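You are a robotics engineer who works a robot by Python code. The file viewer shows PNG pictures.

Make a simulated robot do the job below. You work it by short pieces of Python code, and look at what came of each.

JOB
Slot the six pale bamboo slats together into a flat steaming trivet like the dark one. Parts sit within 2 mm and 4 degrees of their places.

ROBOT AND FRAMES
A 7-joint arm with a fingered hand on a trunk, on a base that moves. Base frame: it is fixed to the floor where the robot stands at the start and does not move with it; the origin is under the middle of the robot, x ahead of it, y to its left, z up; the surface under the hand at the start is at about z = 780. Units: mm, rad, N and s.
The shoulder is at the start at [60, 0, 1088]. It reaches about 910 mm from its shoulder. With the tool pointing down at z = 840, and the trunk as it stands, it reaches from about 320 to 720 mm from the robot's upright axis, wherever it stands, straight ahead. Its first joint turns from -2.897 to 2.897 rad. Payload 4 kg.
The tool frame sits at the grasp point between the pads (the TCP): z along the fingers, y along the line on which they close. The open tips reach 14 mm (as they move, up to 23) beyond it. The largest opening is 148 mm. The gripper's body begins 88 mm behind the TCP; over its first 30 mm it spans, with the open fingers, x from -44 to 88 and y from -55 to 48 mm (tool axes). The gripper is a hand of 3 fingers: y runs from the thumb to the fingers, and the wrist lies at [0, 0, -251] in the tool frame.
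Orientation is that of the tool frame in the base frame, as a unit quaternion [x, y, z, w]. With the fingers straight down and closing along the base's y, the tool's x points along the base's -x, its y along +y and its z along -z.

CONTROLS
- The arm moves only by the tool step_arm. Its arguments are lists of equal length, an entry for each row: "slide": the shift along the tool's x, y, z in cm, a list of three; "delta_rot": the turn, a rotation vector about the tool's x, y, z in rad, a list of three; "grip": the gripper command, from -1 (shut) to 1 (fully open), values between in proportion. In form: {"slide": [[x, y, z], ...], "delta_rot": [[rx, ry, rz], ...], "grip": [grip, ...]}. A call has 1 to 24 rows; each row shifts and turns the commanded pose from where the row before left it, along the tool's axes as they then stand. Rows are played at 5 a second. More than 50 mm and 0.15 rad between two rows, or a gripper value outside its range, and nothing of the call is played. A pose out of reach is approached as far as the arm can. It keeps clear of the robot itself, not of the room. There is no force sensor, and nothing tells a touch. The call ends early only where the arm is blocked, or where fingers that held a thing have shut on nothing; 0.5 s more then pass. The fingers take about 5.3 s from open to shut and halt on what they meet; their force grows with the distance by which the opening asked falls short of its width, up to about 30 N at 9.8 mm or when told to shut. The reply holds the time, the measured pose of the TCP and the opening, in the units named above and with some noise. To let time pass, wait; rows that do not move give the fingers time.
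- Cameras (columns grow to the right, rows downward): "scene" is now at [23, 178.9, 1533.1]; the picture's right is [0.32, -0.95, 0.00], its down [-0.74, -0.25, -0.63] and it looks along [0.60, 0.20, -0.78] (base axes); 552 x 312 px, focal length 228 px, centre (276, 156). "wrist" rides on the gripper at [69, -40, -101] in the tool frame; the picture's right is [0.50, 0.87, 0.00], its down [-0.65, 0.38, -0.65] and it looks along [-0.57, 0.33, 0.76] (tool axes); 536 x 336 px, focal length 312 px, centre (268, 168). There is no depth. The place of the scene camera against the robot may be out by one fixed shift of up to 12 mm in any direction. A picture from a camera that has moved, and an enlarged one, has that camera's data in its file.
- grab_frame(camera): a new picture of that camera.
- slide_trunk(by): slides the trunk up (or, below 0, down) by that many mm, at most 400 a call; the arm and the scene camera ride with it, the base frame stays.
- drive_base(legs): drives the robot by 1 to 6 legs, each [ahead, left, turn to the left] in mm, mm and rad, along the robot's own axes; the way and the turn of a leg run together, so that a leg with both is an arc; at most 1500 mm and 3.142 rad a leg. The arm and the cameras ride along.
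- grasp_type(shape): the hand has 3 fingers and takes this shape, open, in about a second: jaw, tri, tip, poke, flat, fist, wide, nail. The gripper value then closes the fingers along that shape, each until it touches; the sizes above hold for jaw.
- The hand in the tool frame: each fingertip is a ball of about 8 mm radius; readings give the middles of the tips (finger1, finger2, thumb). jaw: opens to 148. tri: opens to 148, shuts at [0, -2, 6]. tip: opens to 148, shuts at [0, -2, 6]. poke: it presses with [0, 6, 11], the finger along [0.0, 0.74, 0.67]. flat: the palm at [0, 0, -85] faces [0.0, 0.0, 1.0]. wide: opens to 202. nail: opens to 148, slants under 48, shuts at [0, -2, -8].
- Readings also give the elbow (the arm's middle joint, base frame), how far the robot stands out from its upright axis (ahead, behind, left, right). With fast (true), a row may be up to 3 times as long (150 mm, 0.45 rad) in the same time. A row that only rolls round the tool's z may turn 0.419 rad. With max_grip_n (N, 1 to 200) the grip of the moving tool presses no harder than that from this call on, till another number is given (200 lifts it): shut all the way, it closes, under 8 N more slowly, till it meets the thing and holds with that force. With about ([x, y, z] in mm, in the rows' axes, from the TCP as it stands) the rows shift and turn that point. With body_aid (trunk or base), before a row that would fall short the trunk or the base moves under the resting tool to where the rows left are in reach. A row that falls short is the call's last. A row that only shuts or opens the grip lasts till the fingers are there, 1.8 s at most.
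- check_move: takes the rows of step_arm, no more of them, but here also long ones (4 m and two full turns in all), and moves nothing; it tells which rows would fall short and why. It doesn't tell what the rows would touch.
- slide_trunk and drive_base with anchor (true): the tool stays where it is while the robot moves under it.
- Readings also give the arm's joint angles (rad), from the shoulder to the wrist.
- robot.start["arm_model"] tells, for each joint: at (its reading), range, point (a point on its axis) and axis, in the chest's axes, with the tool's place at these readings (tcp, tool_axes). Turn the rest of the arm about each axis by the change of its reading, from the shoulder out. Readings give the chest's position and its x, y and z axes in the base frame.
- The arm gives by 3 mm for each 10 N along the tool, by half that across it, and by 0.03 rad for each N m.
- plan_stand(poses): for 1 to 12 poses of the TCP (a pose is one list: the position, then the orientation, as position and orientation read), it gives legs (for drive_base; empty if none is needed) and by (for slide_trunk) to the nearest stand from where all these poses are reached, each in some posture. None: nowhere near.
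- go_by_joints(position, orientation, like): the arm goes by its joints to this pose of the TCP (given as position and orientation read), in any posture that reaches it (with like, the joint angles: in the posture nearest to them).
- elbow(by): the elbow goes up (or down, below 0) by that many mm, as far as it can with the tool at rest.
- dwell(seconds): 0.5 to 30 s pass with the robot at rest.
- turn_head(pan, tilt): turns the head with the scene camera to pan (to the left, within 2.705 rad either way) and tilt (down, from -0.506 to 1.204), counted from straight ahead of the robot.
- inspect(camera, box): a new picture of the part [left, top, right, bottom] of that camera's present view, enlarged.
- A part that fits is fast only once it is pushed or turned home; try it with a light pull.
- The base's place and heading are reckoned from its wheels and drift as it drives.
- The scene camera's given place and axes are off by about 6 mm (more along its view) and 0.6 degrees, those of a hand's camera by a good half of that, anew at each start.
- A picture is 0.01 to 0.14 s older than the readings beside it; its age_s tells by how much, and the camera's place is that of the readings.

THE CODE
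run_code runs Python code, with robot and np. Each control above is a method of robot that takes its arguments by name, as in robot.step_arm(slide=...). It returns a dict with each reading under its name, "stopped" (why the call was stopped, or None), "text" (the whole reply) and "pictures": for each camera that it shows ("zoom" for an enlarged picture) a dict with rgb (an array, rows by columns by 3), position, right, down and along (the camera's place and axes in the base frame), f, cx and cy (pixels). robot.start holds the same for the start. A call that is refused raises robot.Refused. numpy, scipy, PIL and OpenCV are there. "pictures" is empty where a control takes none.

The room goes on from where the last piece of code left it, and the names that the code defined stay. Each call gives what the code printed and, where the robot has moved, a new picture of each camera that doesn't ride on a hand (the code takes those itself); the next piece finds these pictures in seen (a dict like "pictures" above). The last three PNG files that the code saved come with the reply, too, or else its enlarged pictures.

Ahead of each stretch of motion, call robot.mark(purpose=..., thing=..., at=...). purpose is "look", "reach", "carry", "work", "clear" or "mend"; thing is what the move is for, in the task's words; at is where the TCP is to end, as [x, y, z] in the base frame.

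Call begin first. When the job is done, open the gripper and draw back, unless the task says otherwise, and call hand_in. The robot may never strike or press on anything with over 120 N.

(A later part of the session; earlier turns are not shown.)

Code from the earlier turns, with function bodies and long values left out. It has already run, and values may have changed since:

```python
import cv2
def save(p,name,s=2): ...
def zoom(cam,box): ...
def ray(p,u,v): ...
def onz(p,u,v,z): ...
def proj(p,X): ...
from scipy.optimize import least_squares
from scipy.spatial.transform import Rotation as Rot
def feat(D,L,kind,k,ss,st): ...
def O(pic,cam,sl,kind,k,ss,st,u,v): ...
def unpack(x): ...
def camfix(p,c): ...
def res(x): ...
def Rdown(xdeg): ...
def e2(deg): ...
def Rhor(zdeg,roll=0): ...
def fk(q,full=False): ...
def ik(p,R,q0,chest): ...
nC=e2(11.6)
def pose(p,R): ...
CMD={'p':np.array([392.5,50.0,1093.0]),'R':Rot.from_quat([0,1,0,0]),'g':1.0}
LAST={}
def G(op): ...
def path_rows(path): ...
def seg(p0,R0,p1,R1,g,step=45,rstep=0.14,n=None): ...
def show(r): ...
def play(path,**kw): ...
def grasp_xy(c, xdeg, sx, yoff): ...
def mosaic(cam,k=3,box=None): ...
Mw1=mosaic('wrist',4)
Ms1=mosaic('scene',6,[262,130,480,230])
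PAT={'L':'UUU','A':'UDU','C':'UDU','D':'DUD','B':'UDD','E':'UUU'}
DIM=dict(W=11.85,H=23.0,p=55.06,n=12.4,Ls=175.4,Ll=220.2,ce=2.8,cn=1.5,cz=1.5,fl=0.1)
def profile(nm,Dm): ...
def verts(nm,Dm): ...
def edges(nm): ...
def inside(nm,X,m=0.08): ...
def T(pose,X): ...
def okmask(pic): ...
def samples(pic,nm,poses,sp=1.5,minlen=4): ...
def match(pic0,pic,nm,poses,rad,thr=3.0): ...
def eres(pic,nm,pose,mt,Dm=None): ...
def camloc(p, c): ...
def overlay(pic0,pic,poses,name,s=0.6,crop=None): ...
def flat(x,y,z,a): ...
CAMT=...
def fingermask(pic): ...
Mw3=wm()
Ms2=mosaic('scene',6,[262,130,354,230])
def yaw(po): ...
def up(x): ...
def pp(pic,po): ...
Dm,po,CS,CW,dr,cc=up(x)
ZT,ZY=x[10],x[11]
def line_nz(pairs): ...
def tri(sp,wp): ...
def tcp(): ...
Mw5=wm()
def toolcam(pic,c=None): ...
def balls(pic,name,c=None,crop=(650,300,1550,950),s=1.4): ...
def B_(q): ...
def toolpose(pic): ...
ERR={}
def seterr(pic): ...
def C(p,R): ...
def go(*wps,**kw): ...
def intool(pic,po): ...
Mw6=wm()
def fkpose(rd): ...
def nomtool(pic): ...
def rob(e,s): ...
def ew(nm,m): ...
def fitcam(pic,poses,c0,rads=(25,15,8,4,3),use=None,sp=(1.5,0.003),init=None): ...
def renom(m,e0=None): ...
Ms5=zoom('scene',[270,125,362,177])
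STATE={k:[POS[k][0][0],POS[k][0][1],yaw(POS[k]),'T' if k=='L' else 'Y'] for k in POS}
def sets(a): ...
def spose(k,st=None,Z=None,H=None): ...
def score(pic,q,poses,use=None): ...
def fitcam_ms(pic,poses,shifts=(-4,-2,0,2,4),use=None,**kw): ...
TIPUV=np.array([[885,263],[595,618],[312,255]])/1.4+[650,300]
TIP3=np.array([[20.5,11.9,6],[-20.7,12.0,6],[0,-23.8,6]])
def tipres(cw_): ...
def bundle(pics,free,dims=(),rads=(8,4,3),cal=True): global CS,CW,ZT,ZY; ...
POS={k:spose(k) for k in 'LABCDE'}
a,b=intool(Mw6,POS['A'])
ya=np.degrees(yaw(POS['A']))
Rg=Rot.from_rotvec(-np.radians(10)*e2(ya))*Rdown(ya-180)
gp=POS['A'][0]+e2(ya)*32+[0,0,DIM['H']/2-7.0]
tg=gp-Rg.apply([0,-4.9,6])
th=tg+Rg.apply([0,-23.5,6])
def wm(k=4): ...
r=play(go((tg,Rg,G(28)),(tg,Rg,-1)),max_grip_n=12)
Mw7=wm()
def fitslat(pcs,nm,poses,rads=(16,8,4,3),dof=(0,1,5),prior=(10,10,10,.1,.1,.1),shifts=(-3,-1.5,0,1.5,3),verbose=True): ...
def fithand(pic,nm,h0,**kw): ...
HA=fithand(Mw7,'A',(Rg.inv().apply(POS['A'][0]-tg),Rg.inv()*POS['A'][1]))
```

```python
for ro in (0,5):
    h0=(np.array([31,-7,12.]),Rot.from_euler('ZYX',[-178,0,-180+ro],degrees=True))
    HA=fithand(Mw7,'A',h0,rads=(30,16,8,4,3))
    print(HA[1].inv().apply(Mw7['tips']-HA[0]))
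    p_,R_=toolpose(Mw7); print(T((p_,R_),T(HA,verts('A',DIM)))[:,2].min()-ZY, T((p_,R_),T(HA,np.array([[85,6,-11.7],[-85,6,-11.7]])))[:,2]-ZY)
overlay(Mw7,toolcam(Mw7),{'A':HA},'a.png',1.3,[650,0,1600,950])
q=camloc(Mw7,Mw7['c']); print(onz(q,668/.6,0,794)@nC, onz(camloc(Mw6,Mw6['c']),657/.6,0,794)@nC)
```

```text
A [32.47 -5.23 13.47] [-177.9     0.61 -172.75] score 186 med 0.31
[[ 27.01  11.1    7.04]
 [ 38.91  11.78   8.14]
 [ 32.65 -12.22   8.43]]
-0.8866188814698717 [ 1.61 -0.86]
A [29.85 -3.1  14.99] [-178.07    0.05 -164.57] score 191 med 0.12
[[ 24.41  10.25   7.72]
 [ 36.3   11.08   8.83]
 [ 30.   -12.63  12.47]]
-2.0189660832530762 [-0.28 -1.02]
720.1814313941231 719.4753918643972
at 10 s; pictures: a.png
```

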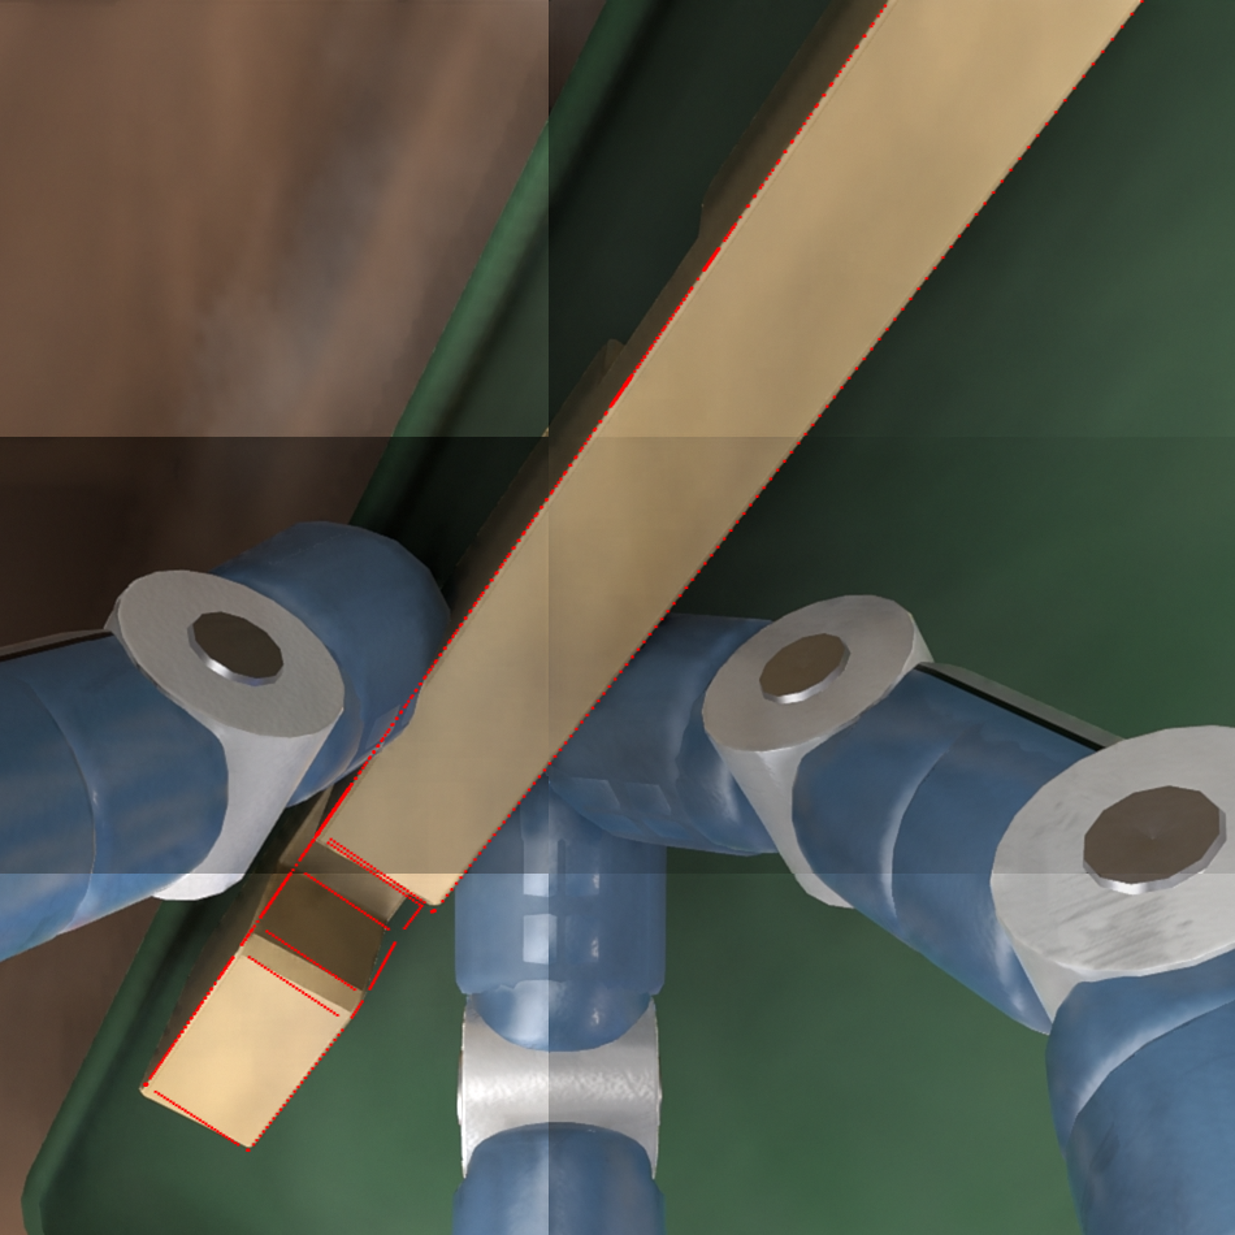

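```python
def okmask(pic):
    if 'ok' in pic: return pic['ok']
    im=pic['rgb'].astype(np.float32); sm=cv2.GaussianBlur(im,(0,0),1.0); pic['sm']=sm
    bad=((sm[...,2]>sm[...,0]+12)&(sm[...,2]>sm[...,1]+4)).astype(np.uint8)
    bad=cv2.dilate(bad,np.ones((9,9),np.uint8))
    Wd,Hd=(536,336) if pic['cam']=='wrist' else (552,312)
    for x in range(0,bad.shape[1]+1,Wd): bad[:,max(0,x-7):x+7]=1
    for y in range(0,bad.shape[0]+1,Hd): bad[max(0,y-7):y+7]=1
    if 'fm' in pic: bad|=pic['fm']
    pic['ok']=bad==0; return pic['ok']
def match(pic0,pic,nm,poses,rad,thr=3.0):
    ok=okmask(pic0); ii,jj,ff,X=samples(pic,nm,poses); V=verts(nm,DIM)
    if len(X)==0: return None
    uv=proj(pic,X); dv=poses[nm][1].apply(V[jj]-V[ii]); dv/=np.linalg.norm(dv,axis=1)[:,None]
    tg=proj(pic,X+dv*0.1)-uv; tg/=np.linalg.norm(tg,axis=1)[:,None]; nr=np.c_[-tg[:,1],tg[:,0]]
    Hh,Ww=ok.shape; g=(uv[:,0]>4)&(uv[:,0]<Ww-4)&(uv[:,1]>4)&(uv[:,1]<Hh-4)
    ii,jj,ff,uv,nr,tg=ii[g],jj[g],ff[g],uv[g],nr[g],tg[g]
    if len(uv)==0: return None
    o=np.arange(-rad-1,rad+1.01,0.5); prof=0; av=(-4,-2,0,2,4) if pic0['cam']=='wrist' else (-1.5,0,1.5)
    for a in av:
        Q=uv[:,None]+nr[:,None]*o[None,:,None]+tg[:,None]*a-0.5
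        prof=prof+cv2.remap(pic0['sm'],Q[...,0].astype(np.float32),Q[...,1].astype(np.float32),cv2.INTER_LINEAR,borderMode=cv2.BORDER_REPLICATE)/len(av)
    gr=np.linalg.norm(prof[:,2:]-prof[:,:-2],axis=2); oo=o[1:-1]
    pk=np.zeros_like(gr); pk[:,1:-1]=gr[:,1:-1]*((gr[:,1:-1]>=gr[:,2:])&(gr[:,1:-1]>=gr[:,:-2]))
    pk=pk*190/(prof[:,1:-1].mean(2)+35)
    k=np.argmax(np.minimum(pk,15)**0.5*np.exp(-0.5*(oo/(0.8*rad))**2)*(pk>thr),1); a=np.arange(len(k)); k=np.clip(k,1,len(oo)-2)
    den=gr[a,k-1]-2*gr[a,k]+gr[a,k+1]; off=oo[k]+np.clip(0.25*(gr[a,k-1]-gr[a,k+1])/np.where(abs(den)>1e-6,den,1),-1,1)
    m=uv+nr*off[:,None]; mi=np.clip(m.astype(int),0,[Ww-1,Hh-1]); ui=uv.astype(int)
    g=(pk[a,k]>thr)&ok[mi[:,1],mi[:,0]]&ok[ui[:,1],ui[:,0]]
    return (ii[g],jj[g],ff[g],m[g],nr[g]) if g.any() else None
def pnp(q,h0,pts,s=1,off=(0,0)):
    X=np.array([p[:3] for p in pts],float); uv=np.array([p[3:] for p in pts])/s+off
    mk=lambda x:(h0[0]+x[:3],h0[1]*Rot.from_rotvec(x[3:]))
    r_=least_squares(lambda x:np.r_[(proj(q,T(mk(x),X))-uv).ravel()/2,x[:3]/20,x[3:]/0.3],np.zeros(6)); po=mk(r_.x)
    print('pnp',po[0],po[1].as_euler('ZYX',degrees=True),abs(r_.fun).max()*2); return po
HA=pnp(toolcam(Mw7),HA,[(84.5,-6,11.7,140,1090),(84.5,6,11.7,249,1149),(61.1,-6,-.3,280,860),(61.1,6,-.3,387,924),(61.1,-6,9.7,253,934),(61.1,6,9.7,362,995),(46.8,-6,11.7,314,838),(46.8,6,11.7,437,904),(-8.1,-6,-11.7,701,208),(8.1,-6,-11.7,610,339)],1.3,(650,0))
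Mw7.pop('ok'); HA=fithand(Mw7,'A',HA,rads=(8,4,3),shifts=(0,))
print(HA[1].inv().apply(Mw7['tips']-HA[0]))
p_,R_=toolpose(Mw7); print(T((p_,R_),T(HA,np.array([[85,6,-11.7],[-85,6,-11.7]])))[:,2]-ZY); th=T((p_,R_),Mw7['tips']); print(th@nC,th[:,2])
overlay(Mw7,toolcam(Mw7),{'A':HA},'a.png',1.3,[650,0,1600,950])
```

```text
pnp [30.79 -4.91 14.16] [-178.12    0.04 -171.43] 19.438309433304028
A [32.45 -5.2  13.55] [-177.89    0.66 -172.75] score 194 med 0.33
[[ 26.99  11.08   7.1 ]
 [ 38.9   11.77   8.19]
 [ 32.64 -12.23   8.49]]
[ 1.6  -1.02]
[691.7  691.78 715.22] [801.86 803.08 804.77]
at 10 s; pictures: a.png
```

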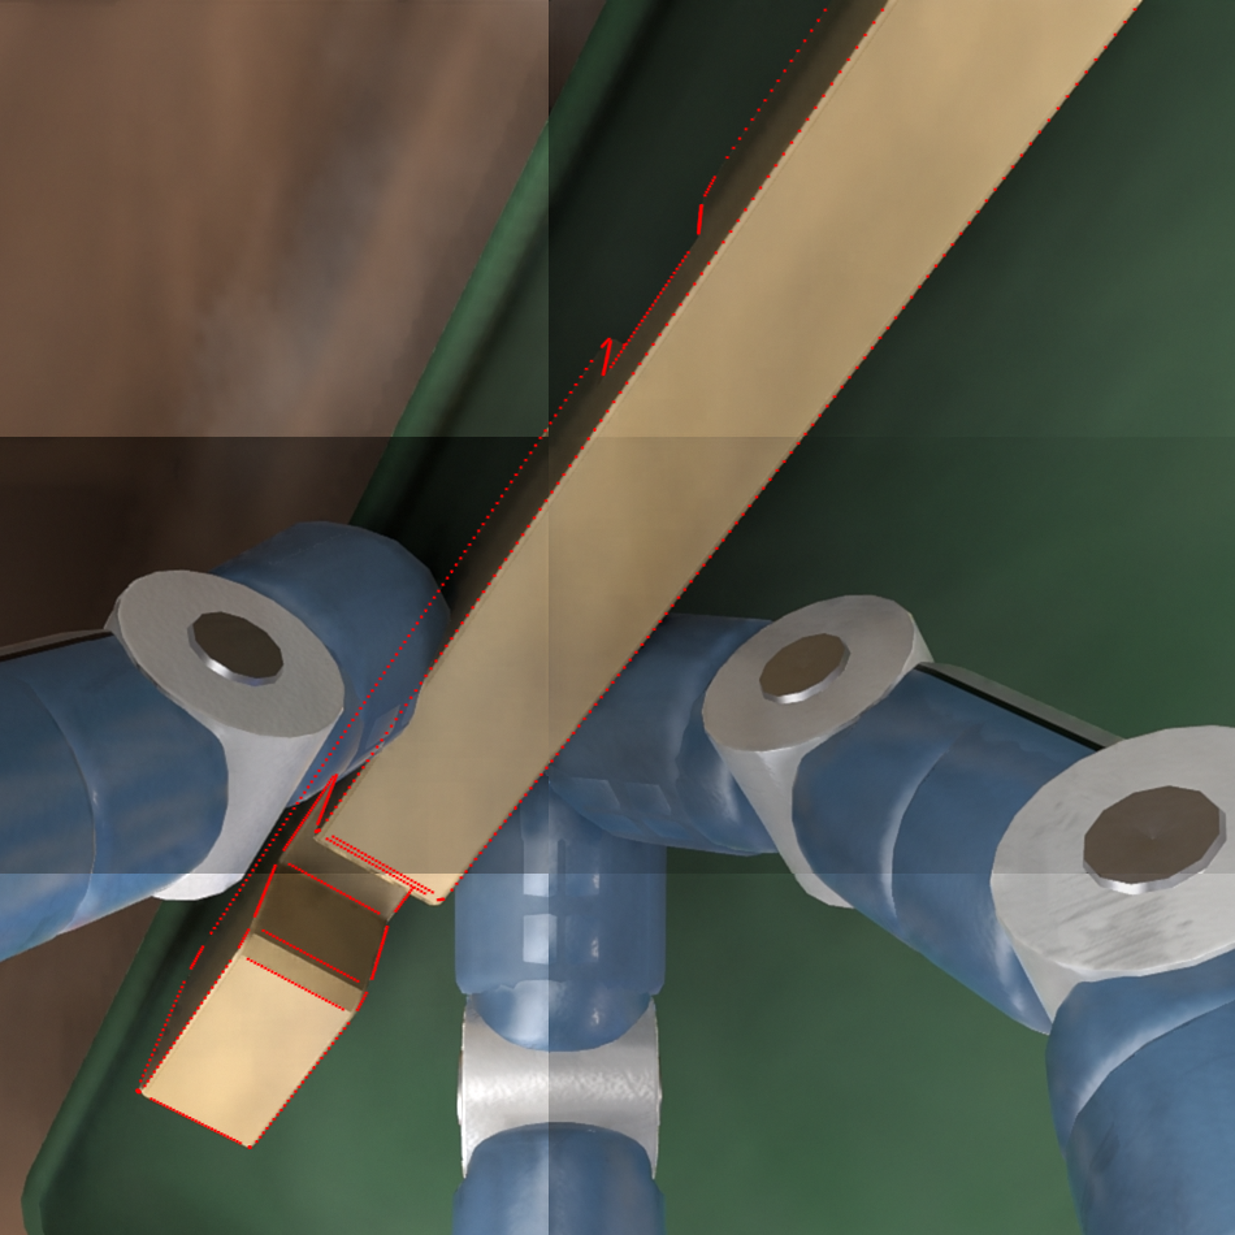

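```python
yl=np.degrees(yaw(POS['L'])); uL=e2(yl); vL=e2(yl-90)
tA=POS['L'][0]-uL*DIM['p']
robot.mark(purpose='carry',thing='first cross slat',at=[float(v) for v in tA+vL*32+[0,0,14]])
r=play(go((tg+[0,0,18],Rg,-1,dict(n=2)),(tg+[0,0,45]-nC*10,Rg,-1,dict(n=2))))
Mw8=wm(); HA=fithand(Mw8,'A',HA,rads=(30,16,8,4,3)); print(HA[1].inv().apply(Mw8['tips']-HA[0]))
overlay(Mw8,toolcam(Mw8),{'A':HA},'a.png',1.3,[650,0,1600,950]); save(zoom('scene',[270,120,362,172]),'c.png')
```

```text
stopped None
time_s 11.1
position [599.6, 477.5, 850.0]
opening 9.9
fingertips [[5.9, 4.9, 5.1], [-6.3, 4.3, 5.1], [0.1, -17.8, 8.0]]
joint angles [-0.347, 1.07, 0.314, 1.033, -0.415, 0.93, -2.602]
chest position [-38.4, 177.6, 1087.7]
err [-0.9   1.16  0.12] [-0.17  0.25  0.06]
A [32.55 -4.55 13.88] [-178.41    0.9  -174.25] score 179 med 0.35
[[ 26.51  10.97   7.3 ]
 [ 38.72  10.69   7.13]
 [ 32.89 -11.75   6.57]]
at 11 s; pictures: scene, a.png, c.png
```

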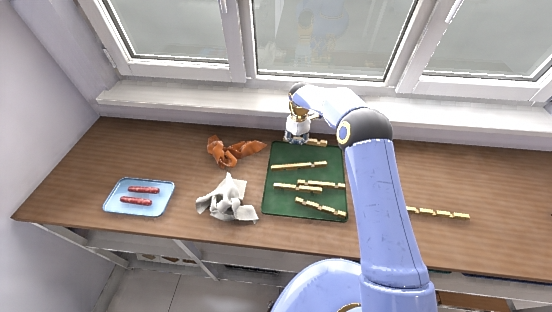

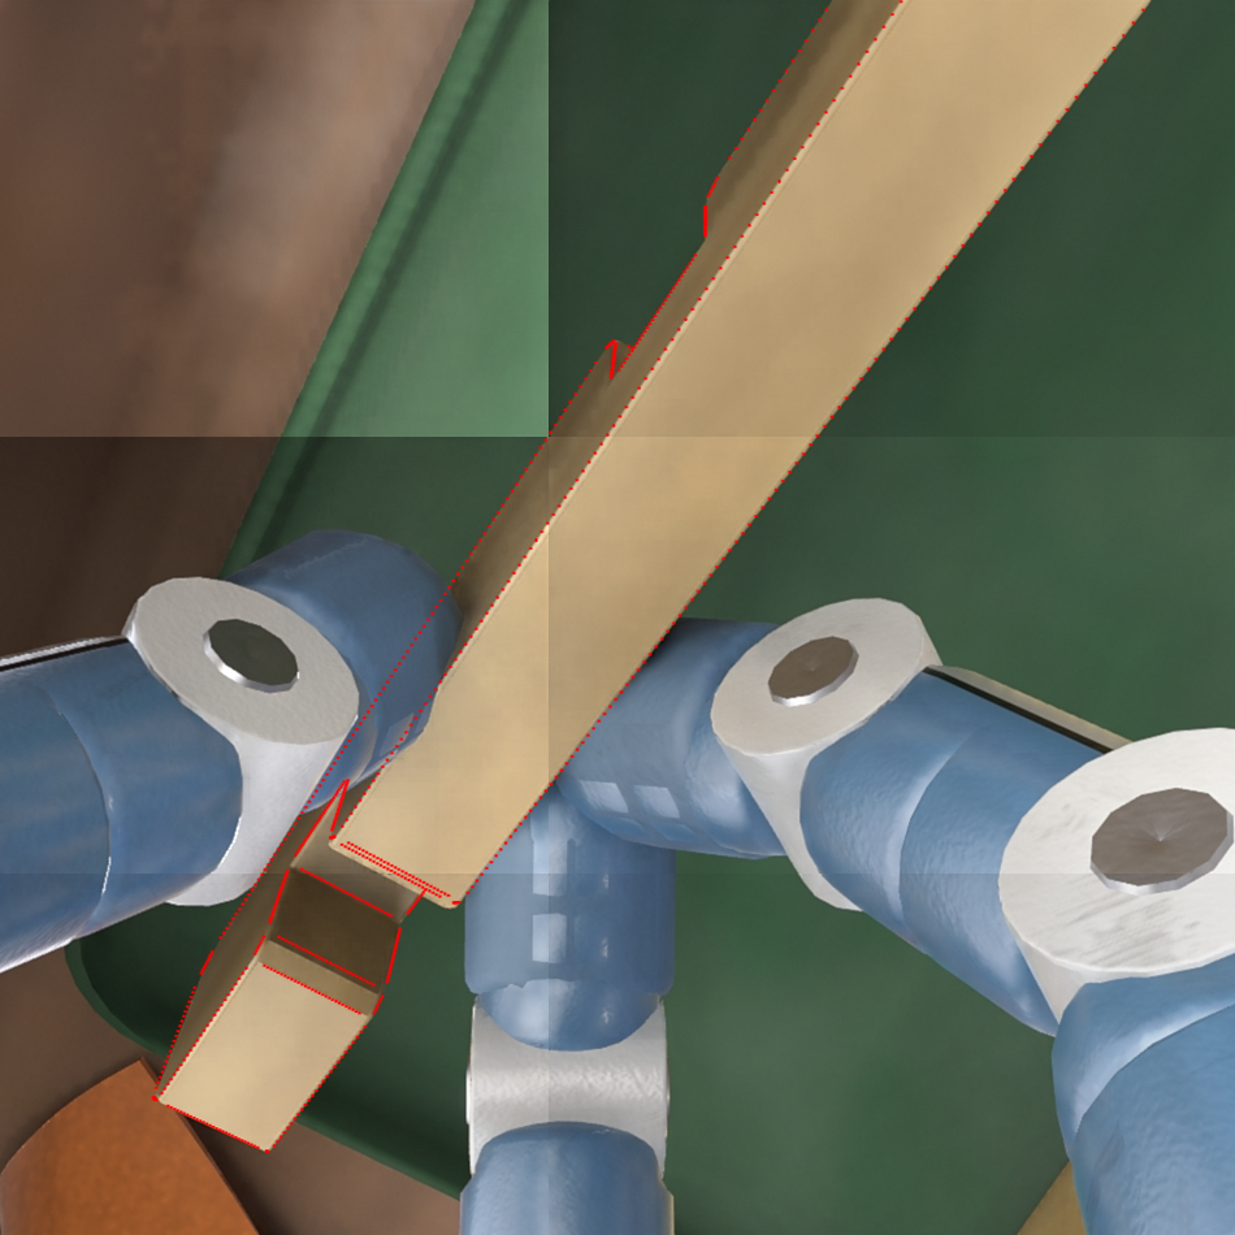

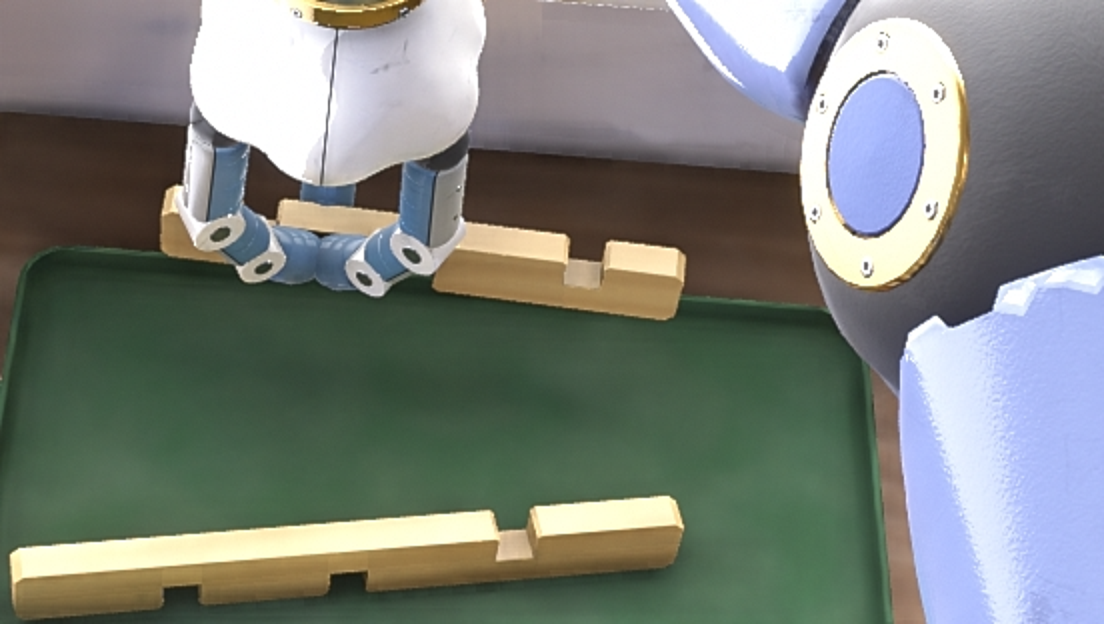

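```python
def tool_for(po,h): R=po[1]*h[1].inv(); return po[0]-R.apply(h[0]),R
ERR['p']=np.array([-1.8,-1.2,-0.6]); ERR['R']=Rot.from_rotvec(np.radians([-0.05,0.2,0.1]))
goal=flat(tA[0],tA[1],ZT+DIM['H']/2,np.radians(yl-90)); pt,Rt=tool_for(goal,HA)
path=go((pt+[8,40,60],Rt,-1,dict(step=40)),(pt+[0,0,38],Rt,-1,dict(n=2)))
print(robot.check_move(**path_rows(path))['text'])
r=play(path)
M9=wm(); HA=fithand(M9,'A',HA); S9=mosaic('scene',6,[388,165,480,269])
p_,R_=M9['tool']; cur=dict(L=POS['L'],A=(T((p_,R_),HA[0]),R_*HA[1]))
overlay(M9,camloc(M9,CW),cur,'a.png'); overlay(S9,camloc(S9,CS),cur,'b.png',1.6)
```

```text
every row is in reach
fingertips at the last pose, as now bent (base frame): [[505.0, -85.0, 837.0], [516.0, -83.0, 837.0], [514.0, -107.0, 837.0]]
stopped None
time_s 14.7
position [510.2, -88.9, 843.1]
opening 9.9
fingertips [[5.9, 4.9, 5.1], [-6.3, 4.3, 5.1], [0.1, -17.8, 8.0]]
joint angles [0.417, 0.862, -0.065, 1.431, -0.054, 0.805, -2.196]
chest position [-38.5, 177.6, 1087.4]
err [-0.58 -0.99  1.16] [0.03 0.2  0.16]
A [31.23 -4.64 13.92] [-178.82    0.27 -174.5 ] score 187 med 0.23
at 15 s; pictures: scene, a.png, b.png
```

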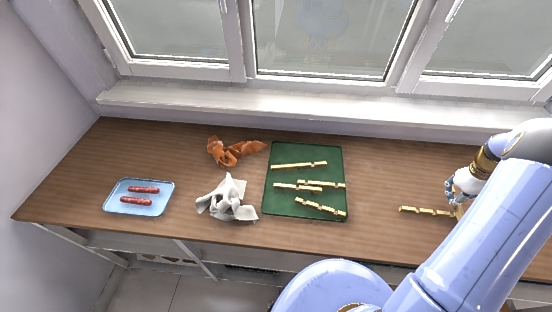

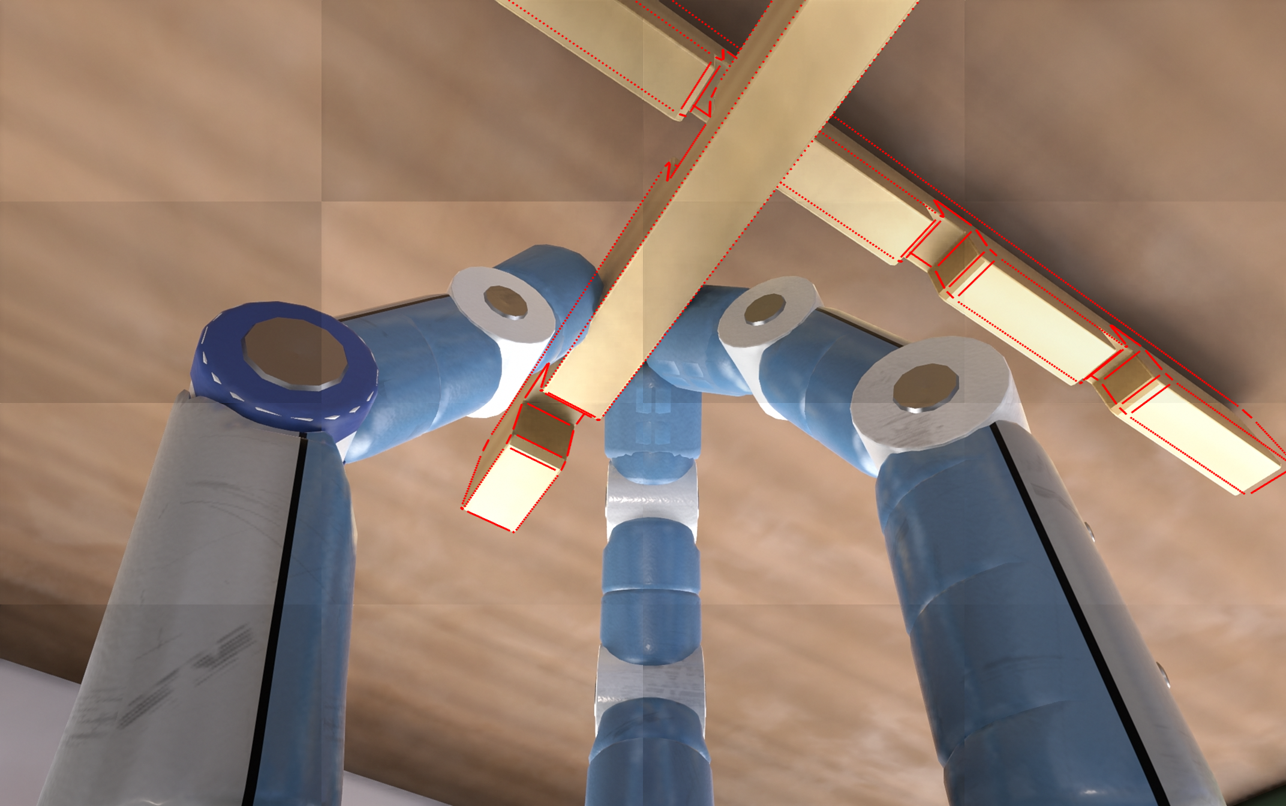

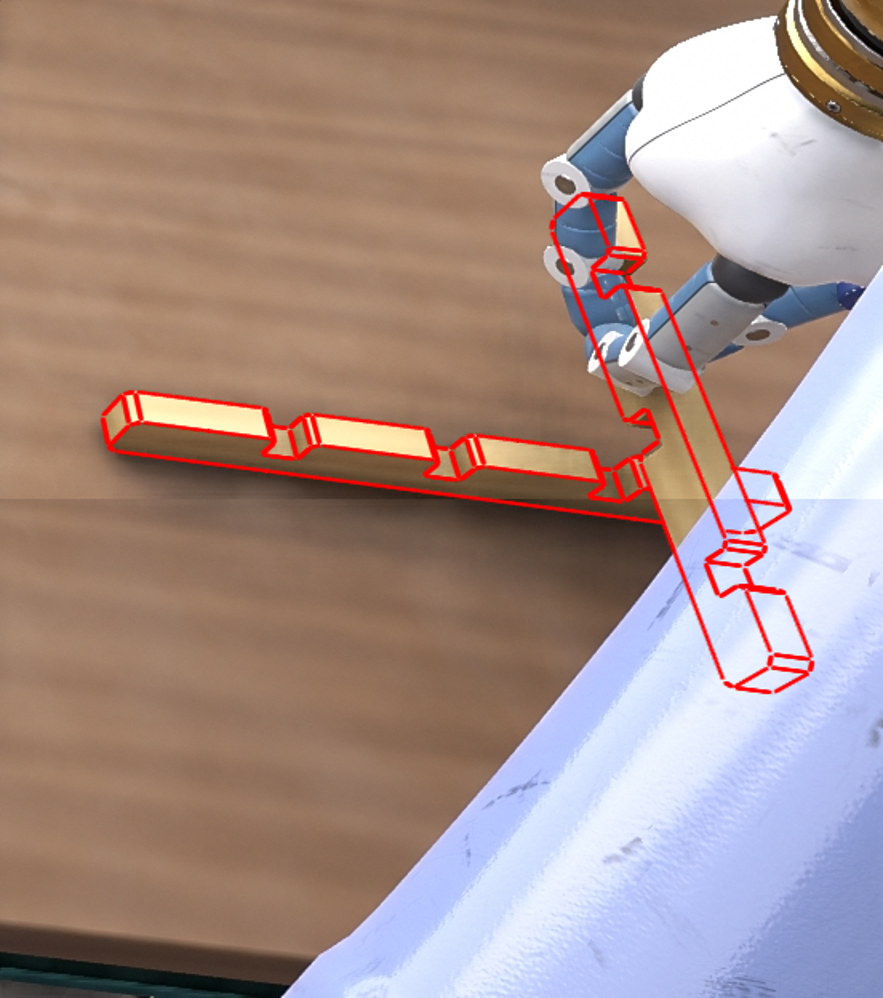

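```python
def rel(a,b): return a[1].inv().apply(b[0]-a[0]),a[1].inv()*b[1]
def mul(a,b): return T(a,b[0]),a[1]*b[1]
def pr(n,po): print(n,po[0],po[1].as_euler('ZYX',degrees=True))
q=toolcam(M9); hp=dict(A=HA,L=rel(M9['tool'],POS['L']))
hp['L']=fitslat([(M9,q)],'L',hp,rads=(25,16,8,4,3),dof=range(6),prior=(3,3,3,.01,.01,.01))
pr('A in L',rel(hp['L'],hp['A'])); pr('L world',mul(M9['tool'],hp['L']))
overlay(M9,q,hp,'a.png',3,[1020,30,1380,350]); overlay(M9,q,hp,'b.png',3,[740,580,1060,910]); overlay(M9,q,hp,'c.png',1.8,[1420,280,2144,860])
```

```text
L [29.58 56.79 49.95] [ 91.63   5.42 179.31] score 367 med 0.30
A in L [-57.78  -0.61  41.67] [-89.52   0.46   0.09]
L world [470.26 -45.54 788.19] [99.98  0.26  0.22]
at 15 s; pictures: a.png, b.png, c.png
```

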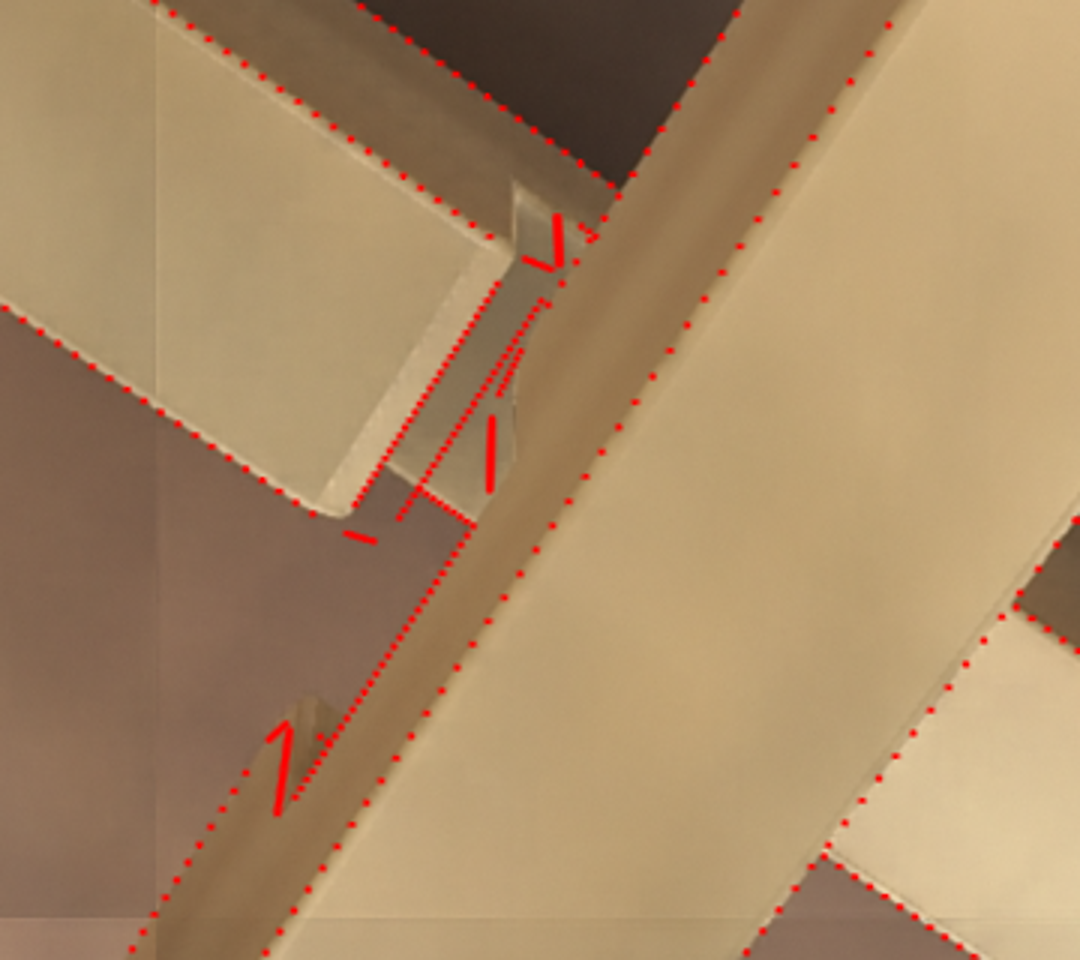

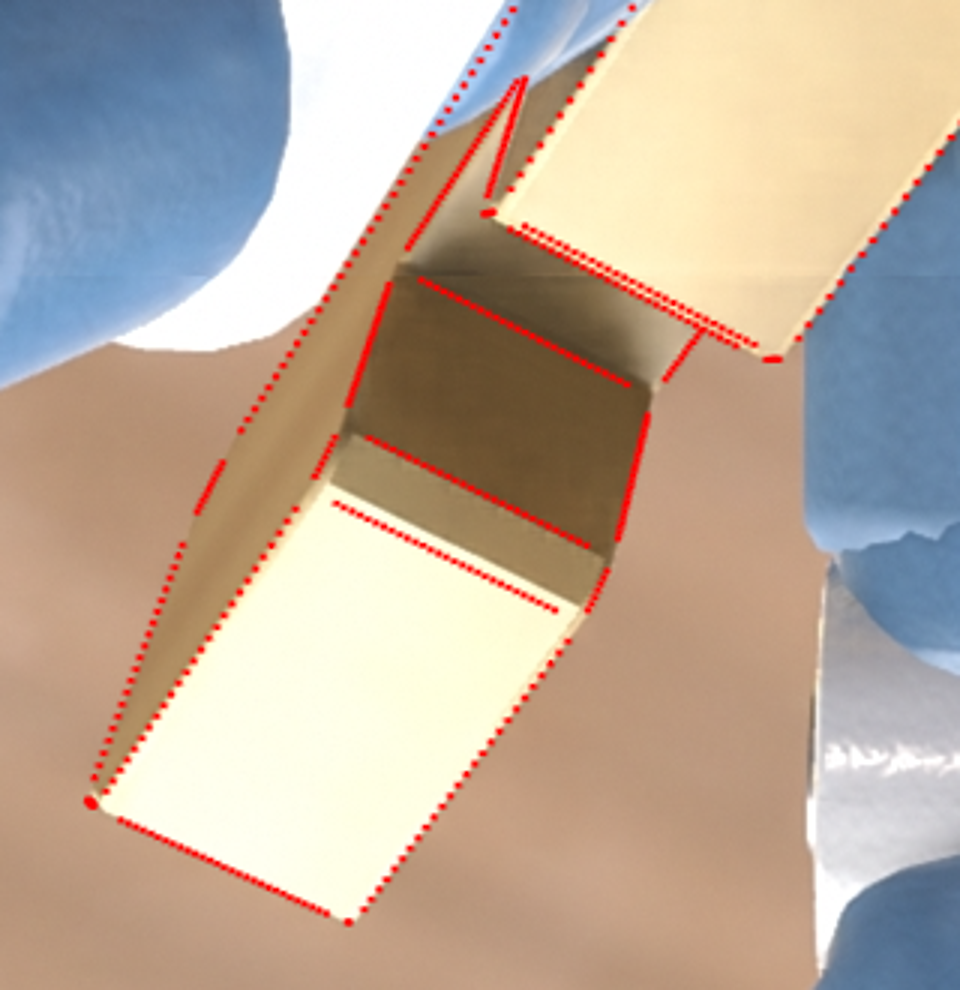

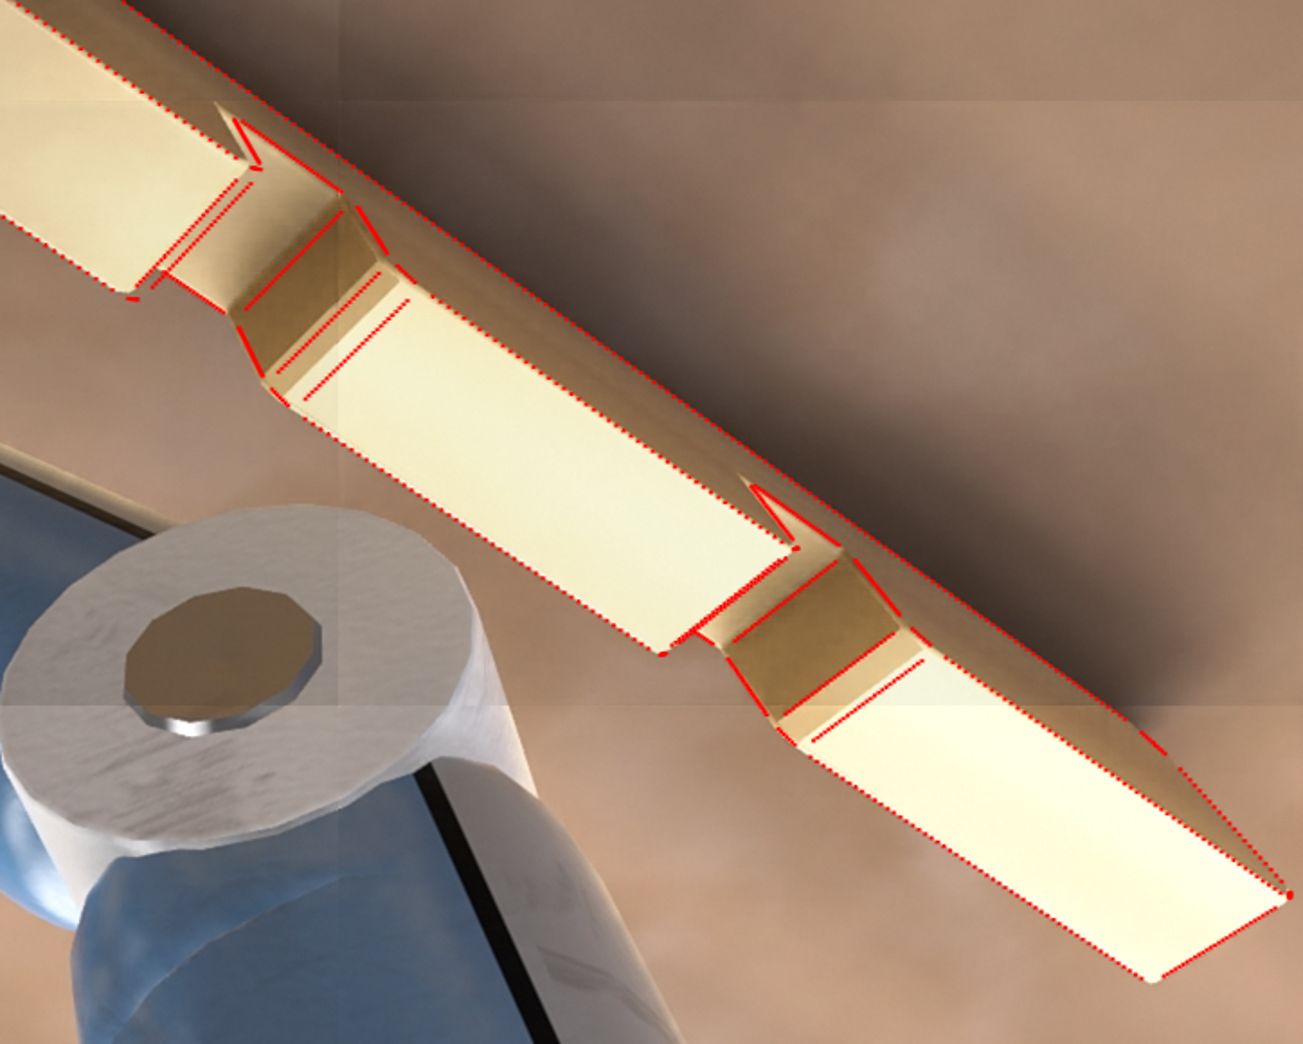

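```python
DIM.update(W=12.0,H=24.0,p=55.0,n=12.3,Ls=175.5,Ll=220.5,ce=3.0,cn=1.6,cz=1.6,fl=0.05,b=0.33)
_VC={}
def verts(nm,Dm):
    key=(nm in 'LB',PAT[nm],tuple(Dm.values()))
    if key in _VC: return _VC[key]
    pr_=profile(nm,Dm); N=len(pr_)
    d=np.roll(pr_,-1,0)-pr_; d/=np.linalg.norm(d,axis=1)[:,None]; n1=np.c_[-d[:,1],d[:,0]]; n0=np.roll(n1,1,0)
    ins=pr_+Dm['b']*(n0+n1)/(1+(n0*n1).sum(1))[:,None]
    V=np.vstack([np.c_[a[:,0],np.full(N,t),a[:,1]] for a,t in ((ins,Dm['W']/2),(ins,-Dm['W']/2),(pr_,Dm['W']/2-Dm['b']),(pr_,Dm['b']-Dm['W']/2))])
    if len(_VC)>2000: _VC.clear()
    _VC[key]=V; return V
def edges(nm):
    N=len(profile(nm,DIM)); return np.array([(i,(i+1)%N) for i in range(N)]+[(N+i,N+(i+1)%N) for i in range(N)]+[(2*N+i,3*N+i) for i in range(N)])
def inside(nm,X):
    m=DIM['b']+0.06; H,p,n=DIM['H'],DIM['p'],DIM['n']; L=(DIM['Ll'] if nm in 'LB' else DIM['Ls'])/2
    s,t,h=X[...,0],X[...,1],X[...,2]
    ok=(abs(s)<L-m)&(abs(t)<DIM['W']/2-0.06)&(abs(h)<H/2-m)&(abs(s)+abs(h)<L+H/2-DIM['ce']-1.42*m)
    for k in (-1,0,1):
        sg=1 if PAT[nm][k+1]=='U' else -1
        ok&=~((sg*h>-DIM['fl']-m)&(abs(s-k*p)<n/2+m+np.clip(sg*h-(H/2-DIM['cz']-0.42*m),0,9)*DIM['cn']/DIM['cz']))
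    return ok
def cv(pts,s,off): return [(*p[:3],p[3]/s+off[0],p[4]/s+off[1]) for p in pts]
ptsA=cv([(6.5,-6,-10.2,308,697),(-6.5,-6,0.4,510,470)],3,(1020,30))+cv([(84.6,-5.8,11.9,97,805),(84.6,5.8,11.9,350,922),(61.3,-5.8,-.2,399,262),(61.3,5.8,-.2,655,388),(62.8,5.7,12,582,606),(62.8,-5.7,12,331,485),(48.5,-6,-.4,524,76)],3,(740,580))
ptsL=cv([(-61.5,6,-.4,513,178),(-61.3,5.8,10.3,512,255),(-61.3,-5.8,10.3,345,517)],3,(1020,30))+cv([(-6.5,6,-.4,215,100),(48.5,6,-.4,741,475),(107.2,5.8,11.9,1288,899),(107.2,-5.8,11.9,1152,983),(62.8,5.7,12,921,648),(7.8,5.7,12,399,278)],1.8,(1420,280))
hp['A']=pnp(q,hp['A'],ptsA); hp['L']=pnp(q,hp['L'],ptsL)
def fitdims(pic,q,hp,dims,rads=(5,3,3)):
    ks=list(hp); nd=len(dims)
    for rad in rads:
        M={k:match(pic,q,k,hp,rad) for k in ks}; x0=np.r_[[DIM[d] for d in dims],np.zeros(6*len(ks))]
        def up(x):
            Dm=dict(DIM); Dm.update(zip(dims,x)); return Dm,{k:mul(hp[k],(x[nd+6*i:nd+6*i+3],Rot.from_rotvec(x[nd+6*i+3:nd+6*i+6]))) for i,k in enumerate(ks)}
        def f(x):
            Dm,h=up(x); return np.r_[np.concatenate([rob(eres(q,k,h[k],M[k],Dm),rad/2) for k in ks]),(x-x0)[:nd]/0.5]
        Dm,h=up(least_squares(f,x0,x_scale='jac').x); DIM.update(Dm); hp.update(h)
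    print({k:round(float(v),2) for k,v in DIM.items()})
fitdims(M9,q,hp,('W','H','n','Ls','Ll','cn','cz','b','fl'))
pr('A',hp['A']);pr('A in L',rel(hp['L'],hp['A'])); pr('L world',mul(M9['tool'],hp['L']))
overlay(M9,q,hp,'a.png',3,[1020,30,1380,350]); overlay(M9,q,hp,'b.png',3,[740,580,1060,910]); overlay(M9,q,hp,'c.png',1.8,[1420,280,2144,860])
```

```text
pnp [32.58 -5.06 11.87] [-178.9    -0.76 -175.03] 10.009853873611064
pnp [29.83 55.13 49.67] [  91.49    5.81 -179.89] 3.448146988079202
{'W': 11.88, 'H': 24.39, 'p': 55.0, 'n': 12.25, 'Ls': 175.04, 'Ll': 219.94, 'ce': 3.0, 'cn': 1.45, 'cz': 1.62, 'fl': -0.26, 'b': 0.36}
A [32.14 -4.67 13.86] [-178.7     0.57 -174.53]
A in L [-55.79  -0.09  40.59] [-89.63   0.33  -0.02]
L world [470.33 -47.55 789.42] [100.     0.2    0.05]
at 15 s; pictures: a.png, b.png, c.png
```

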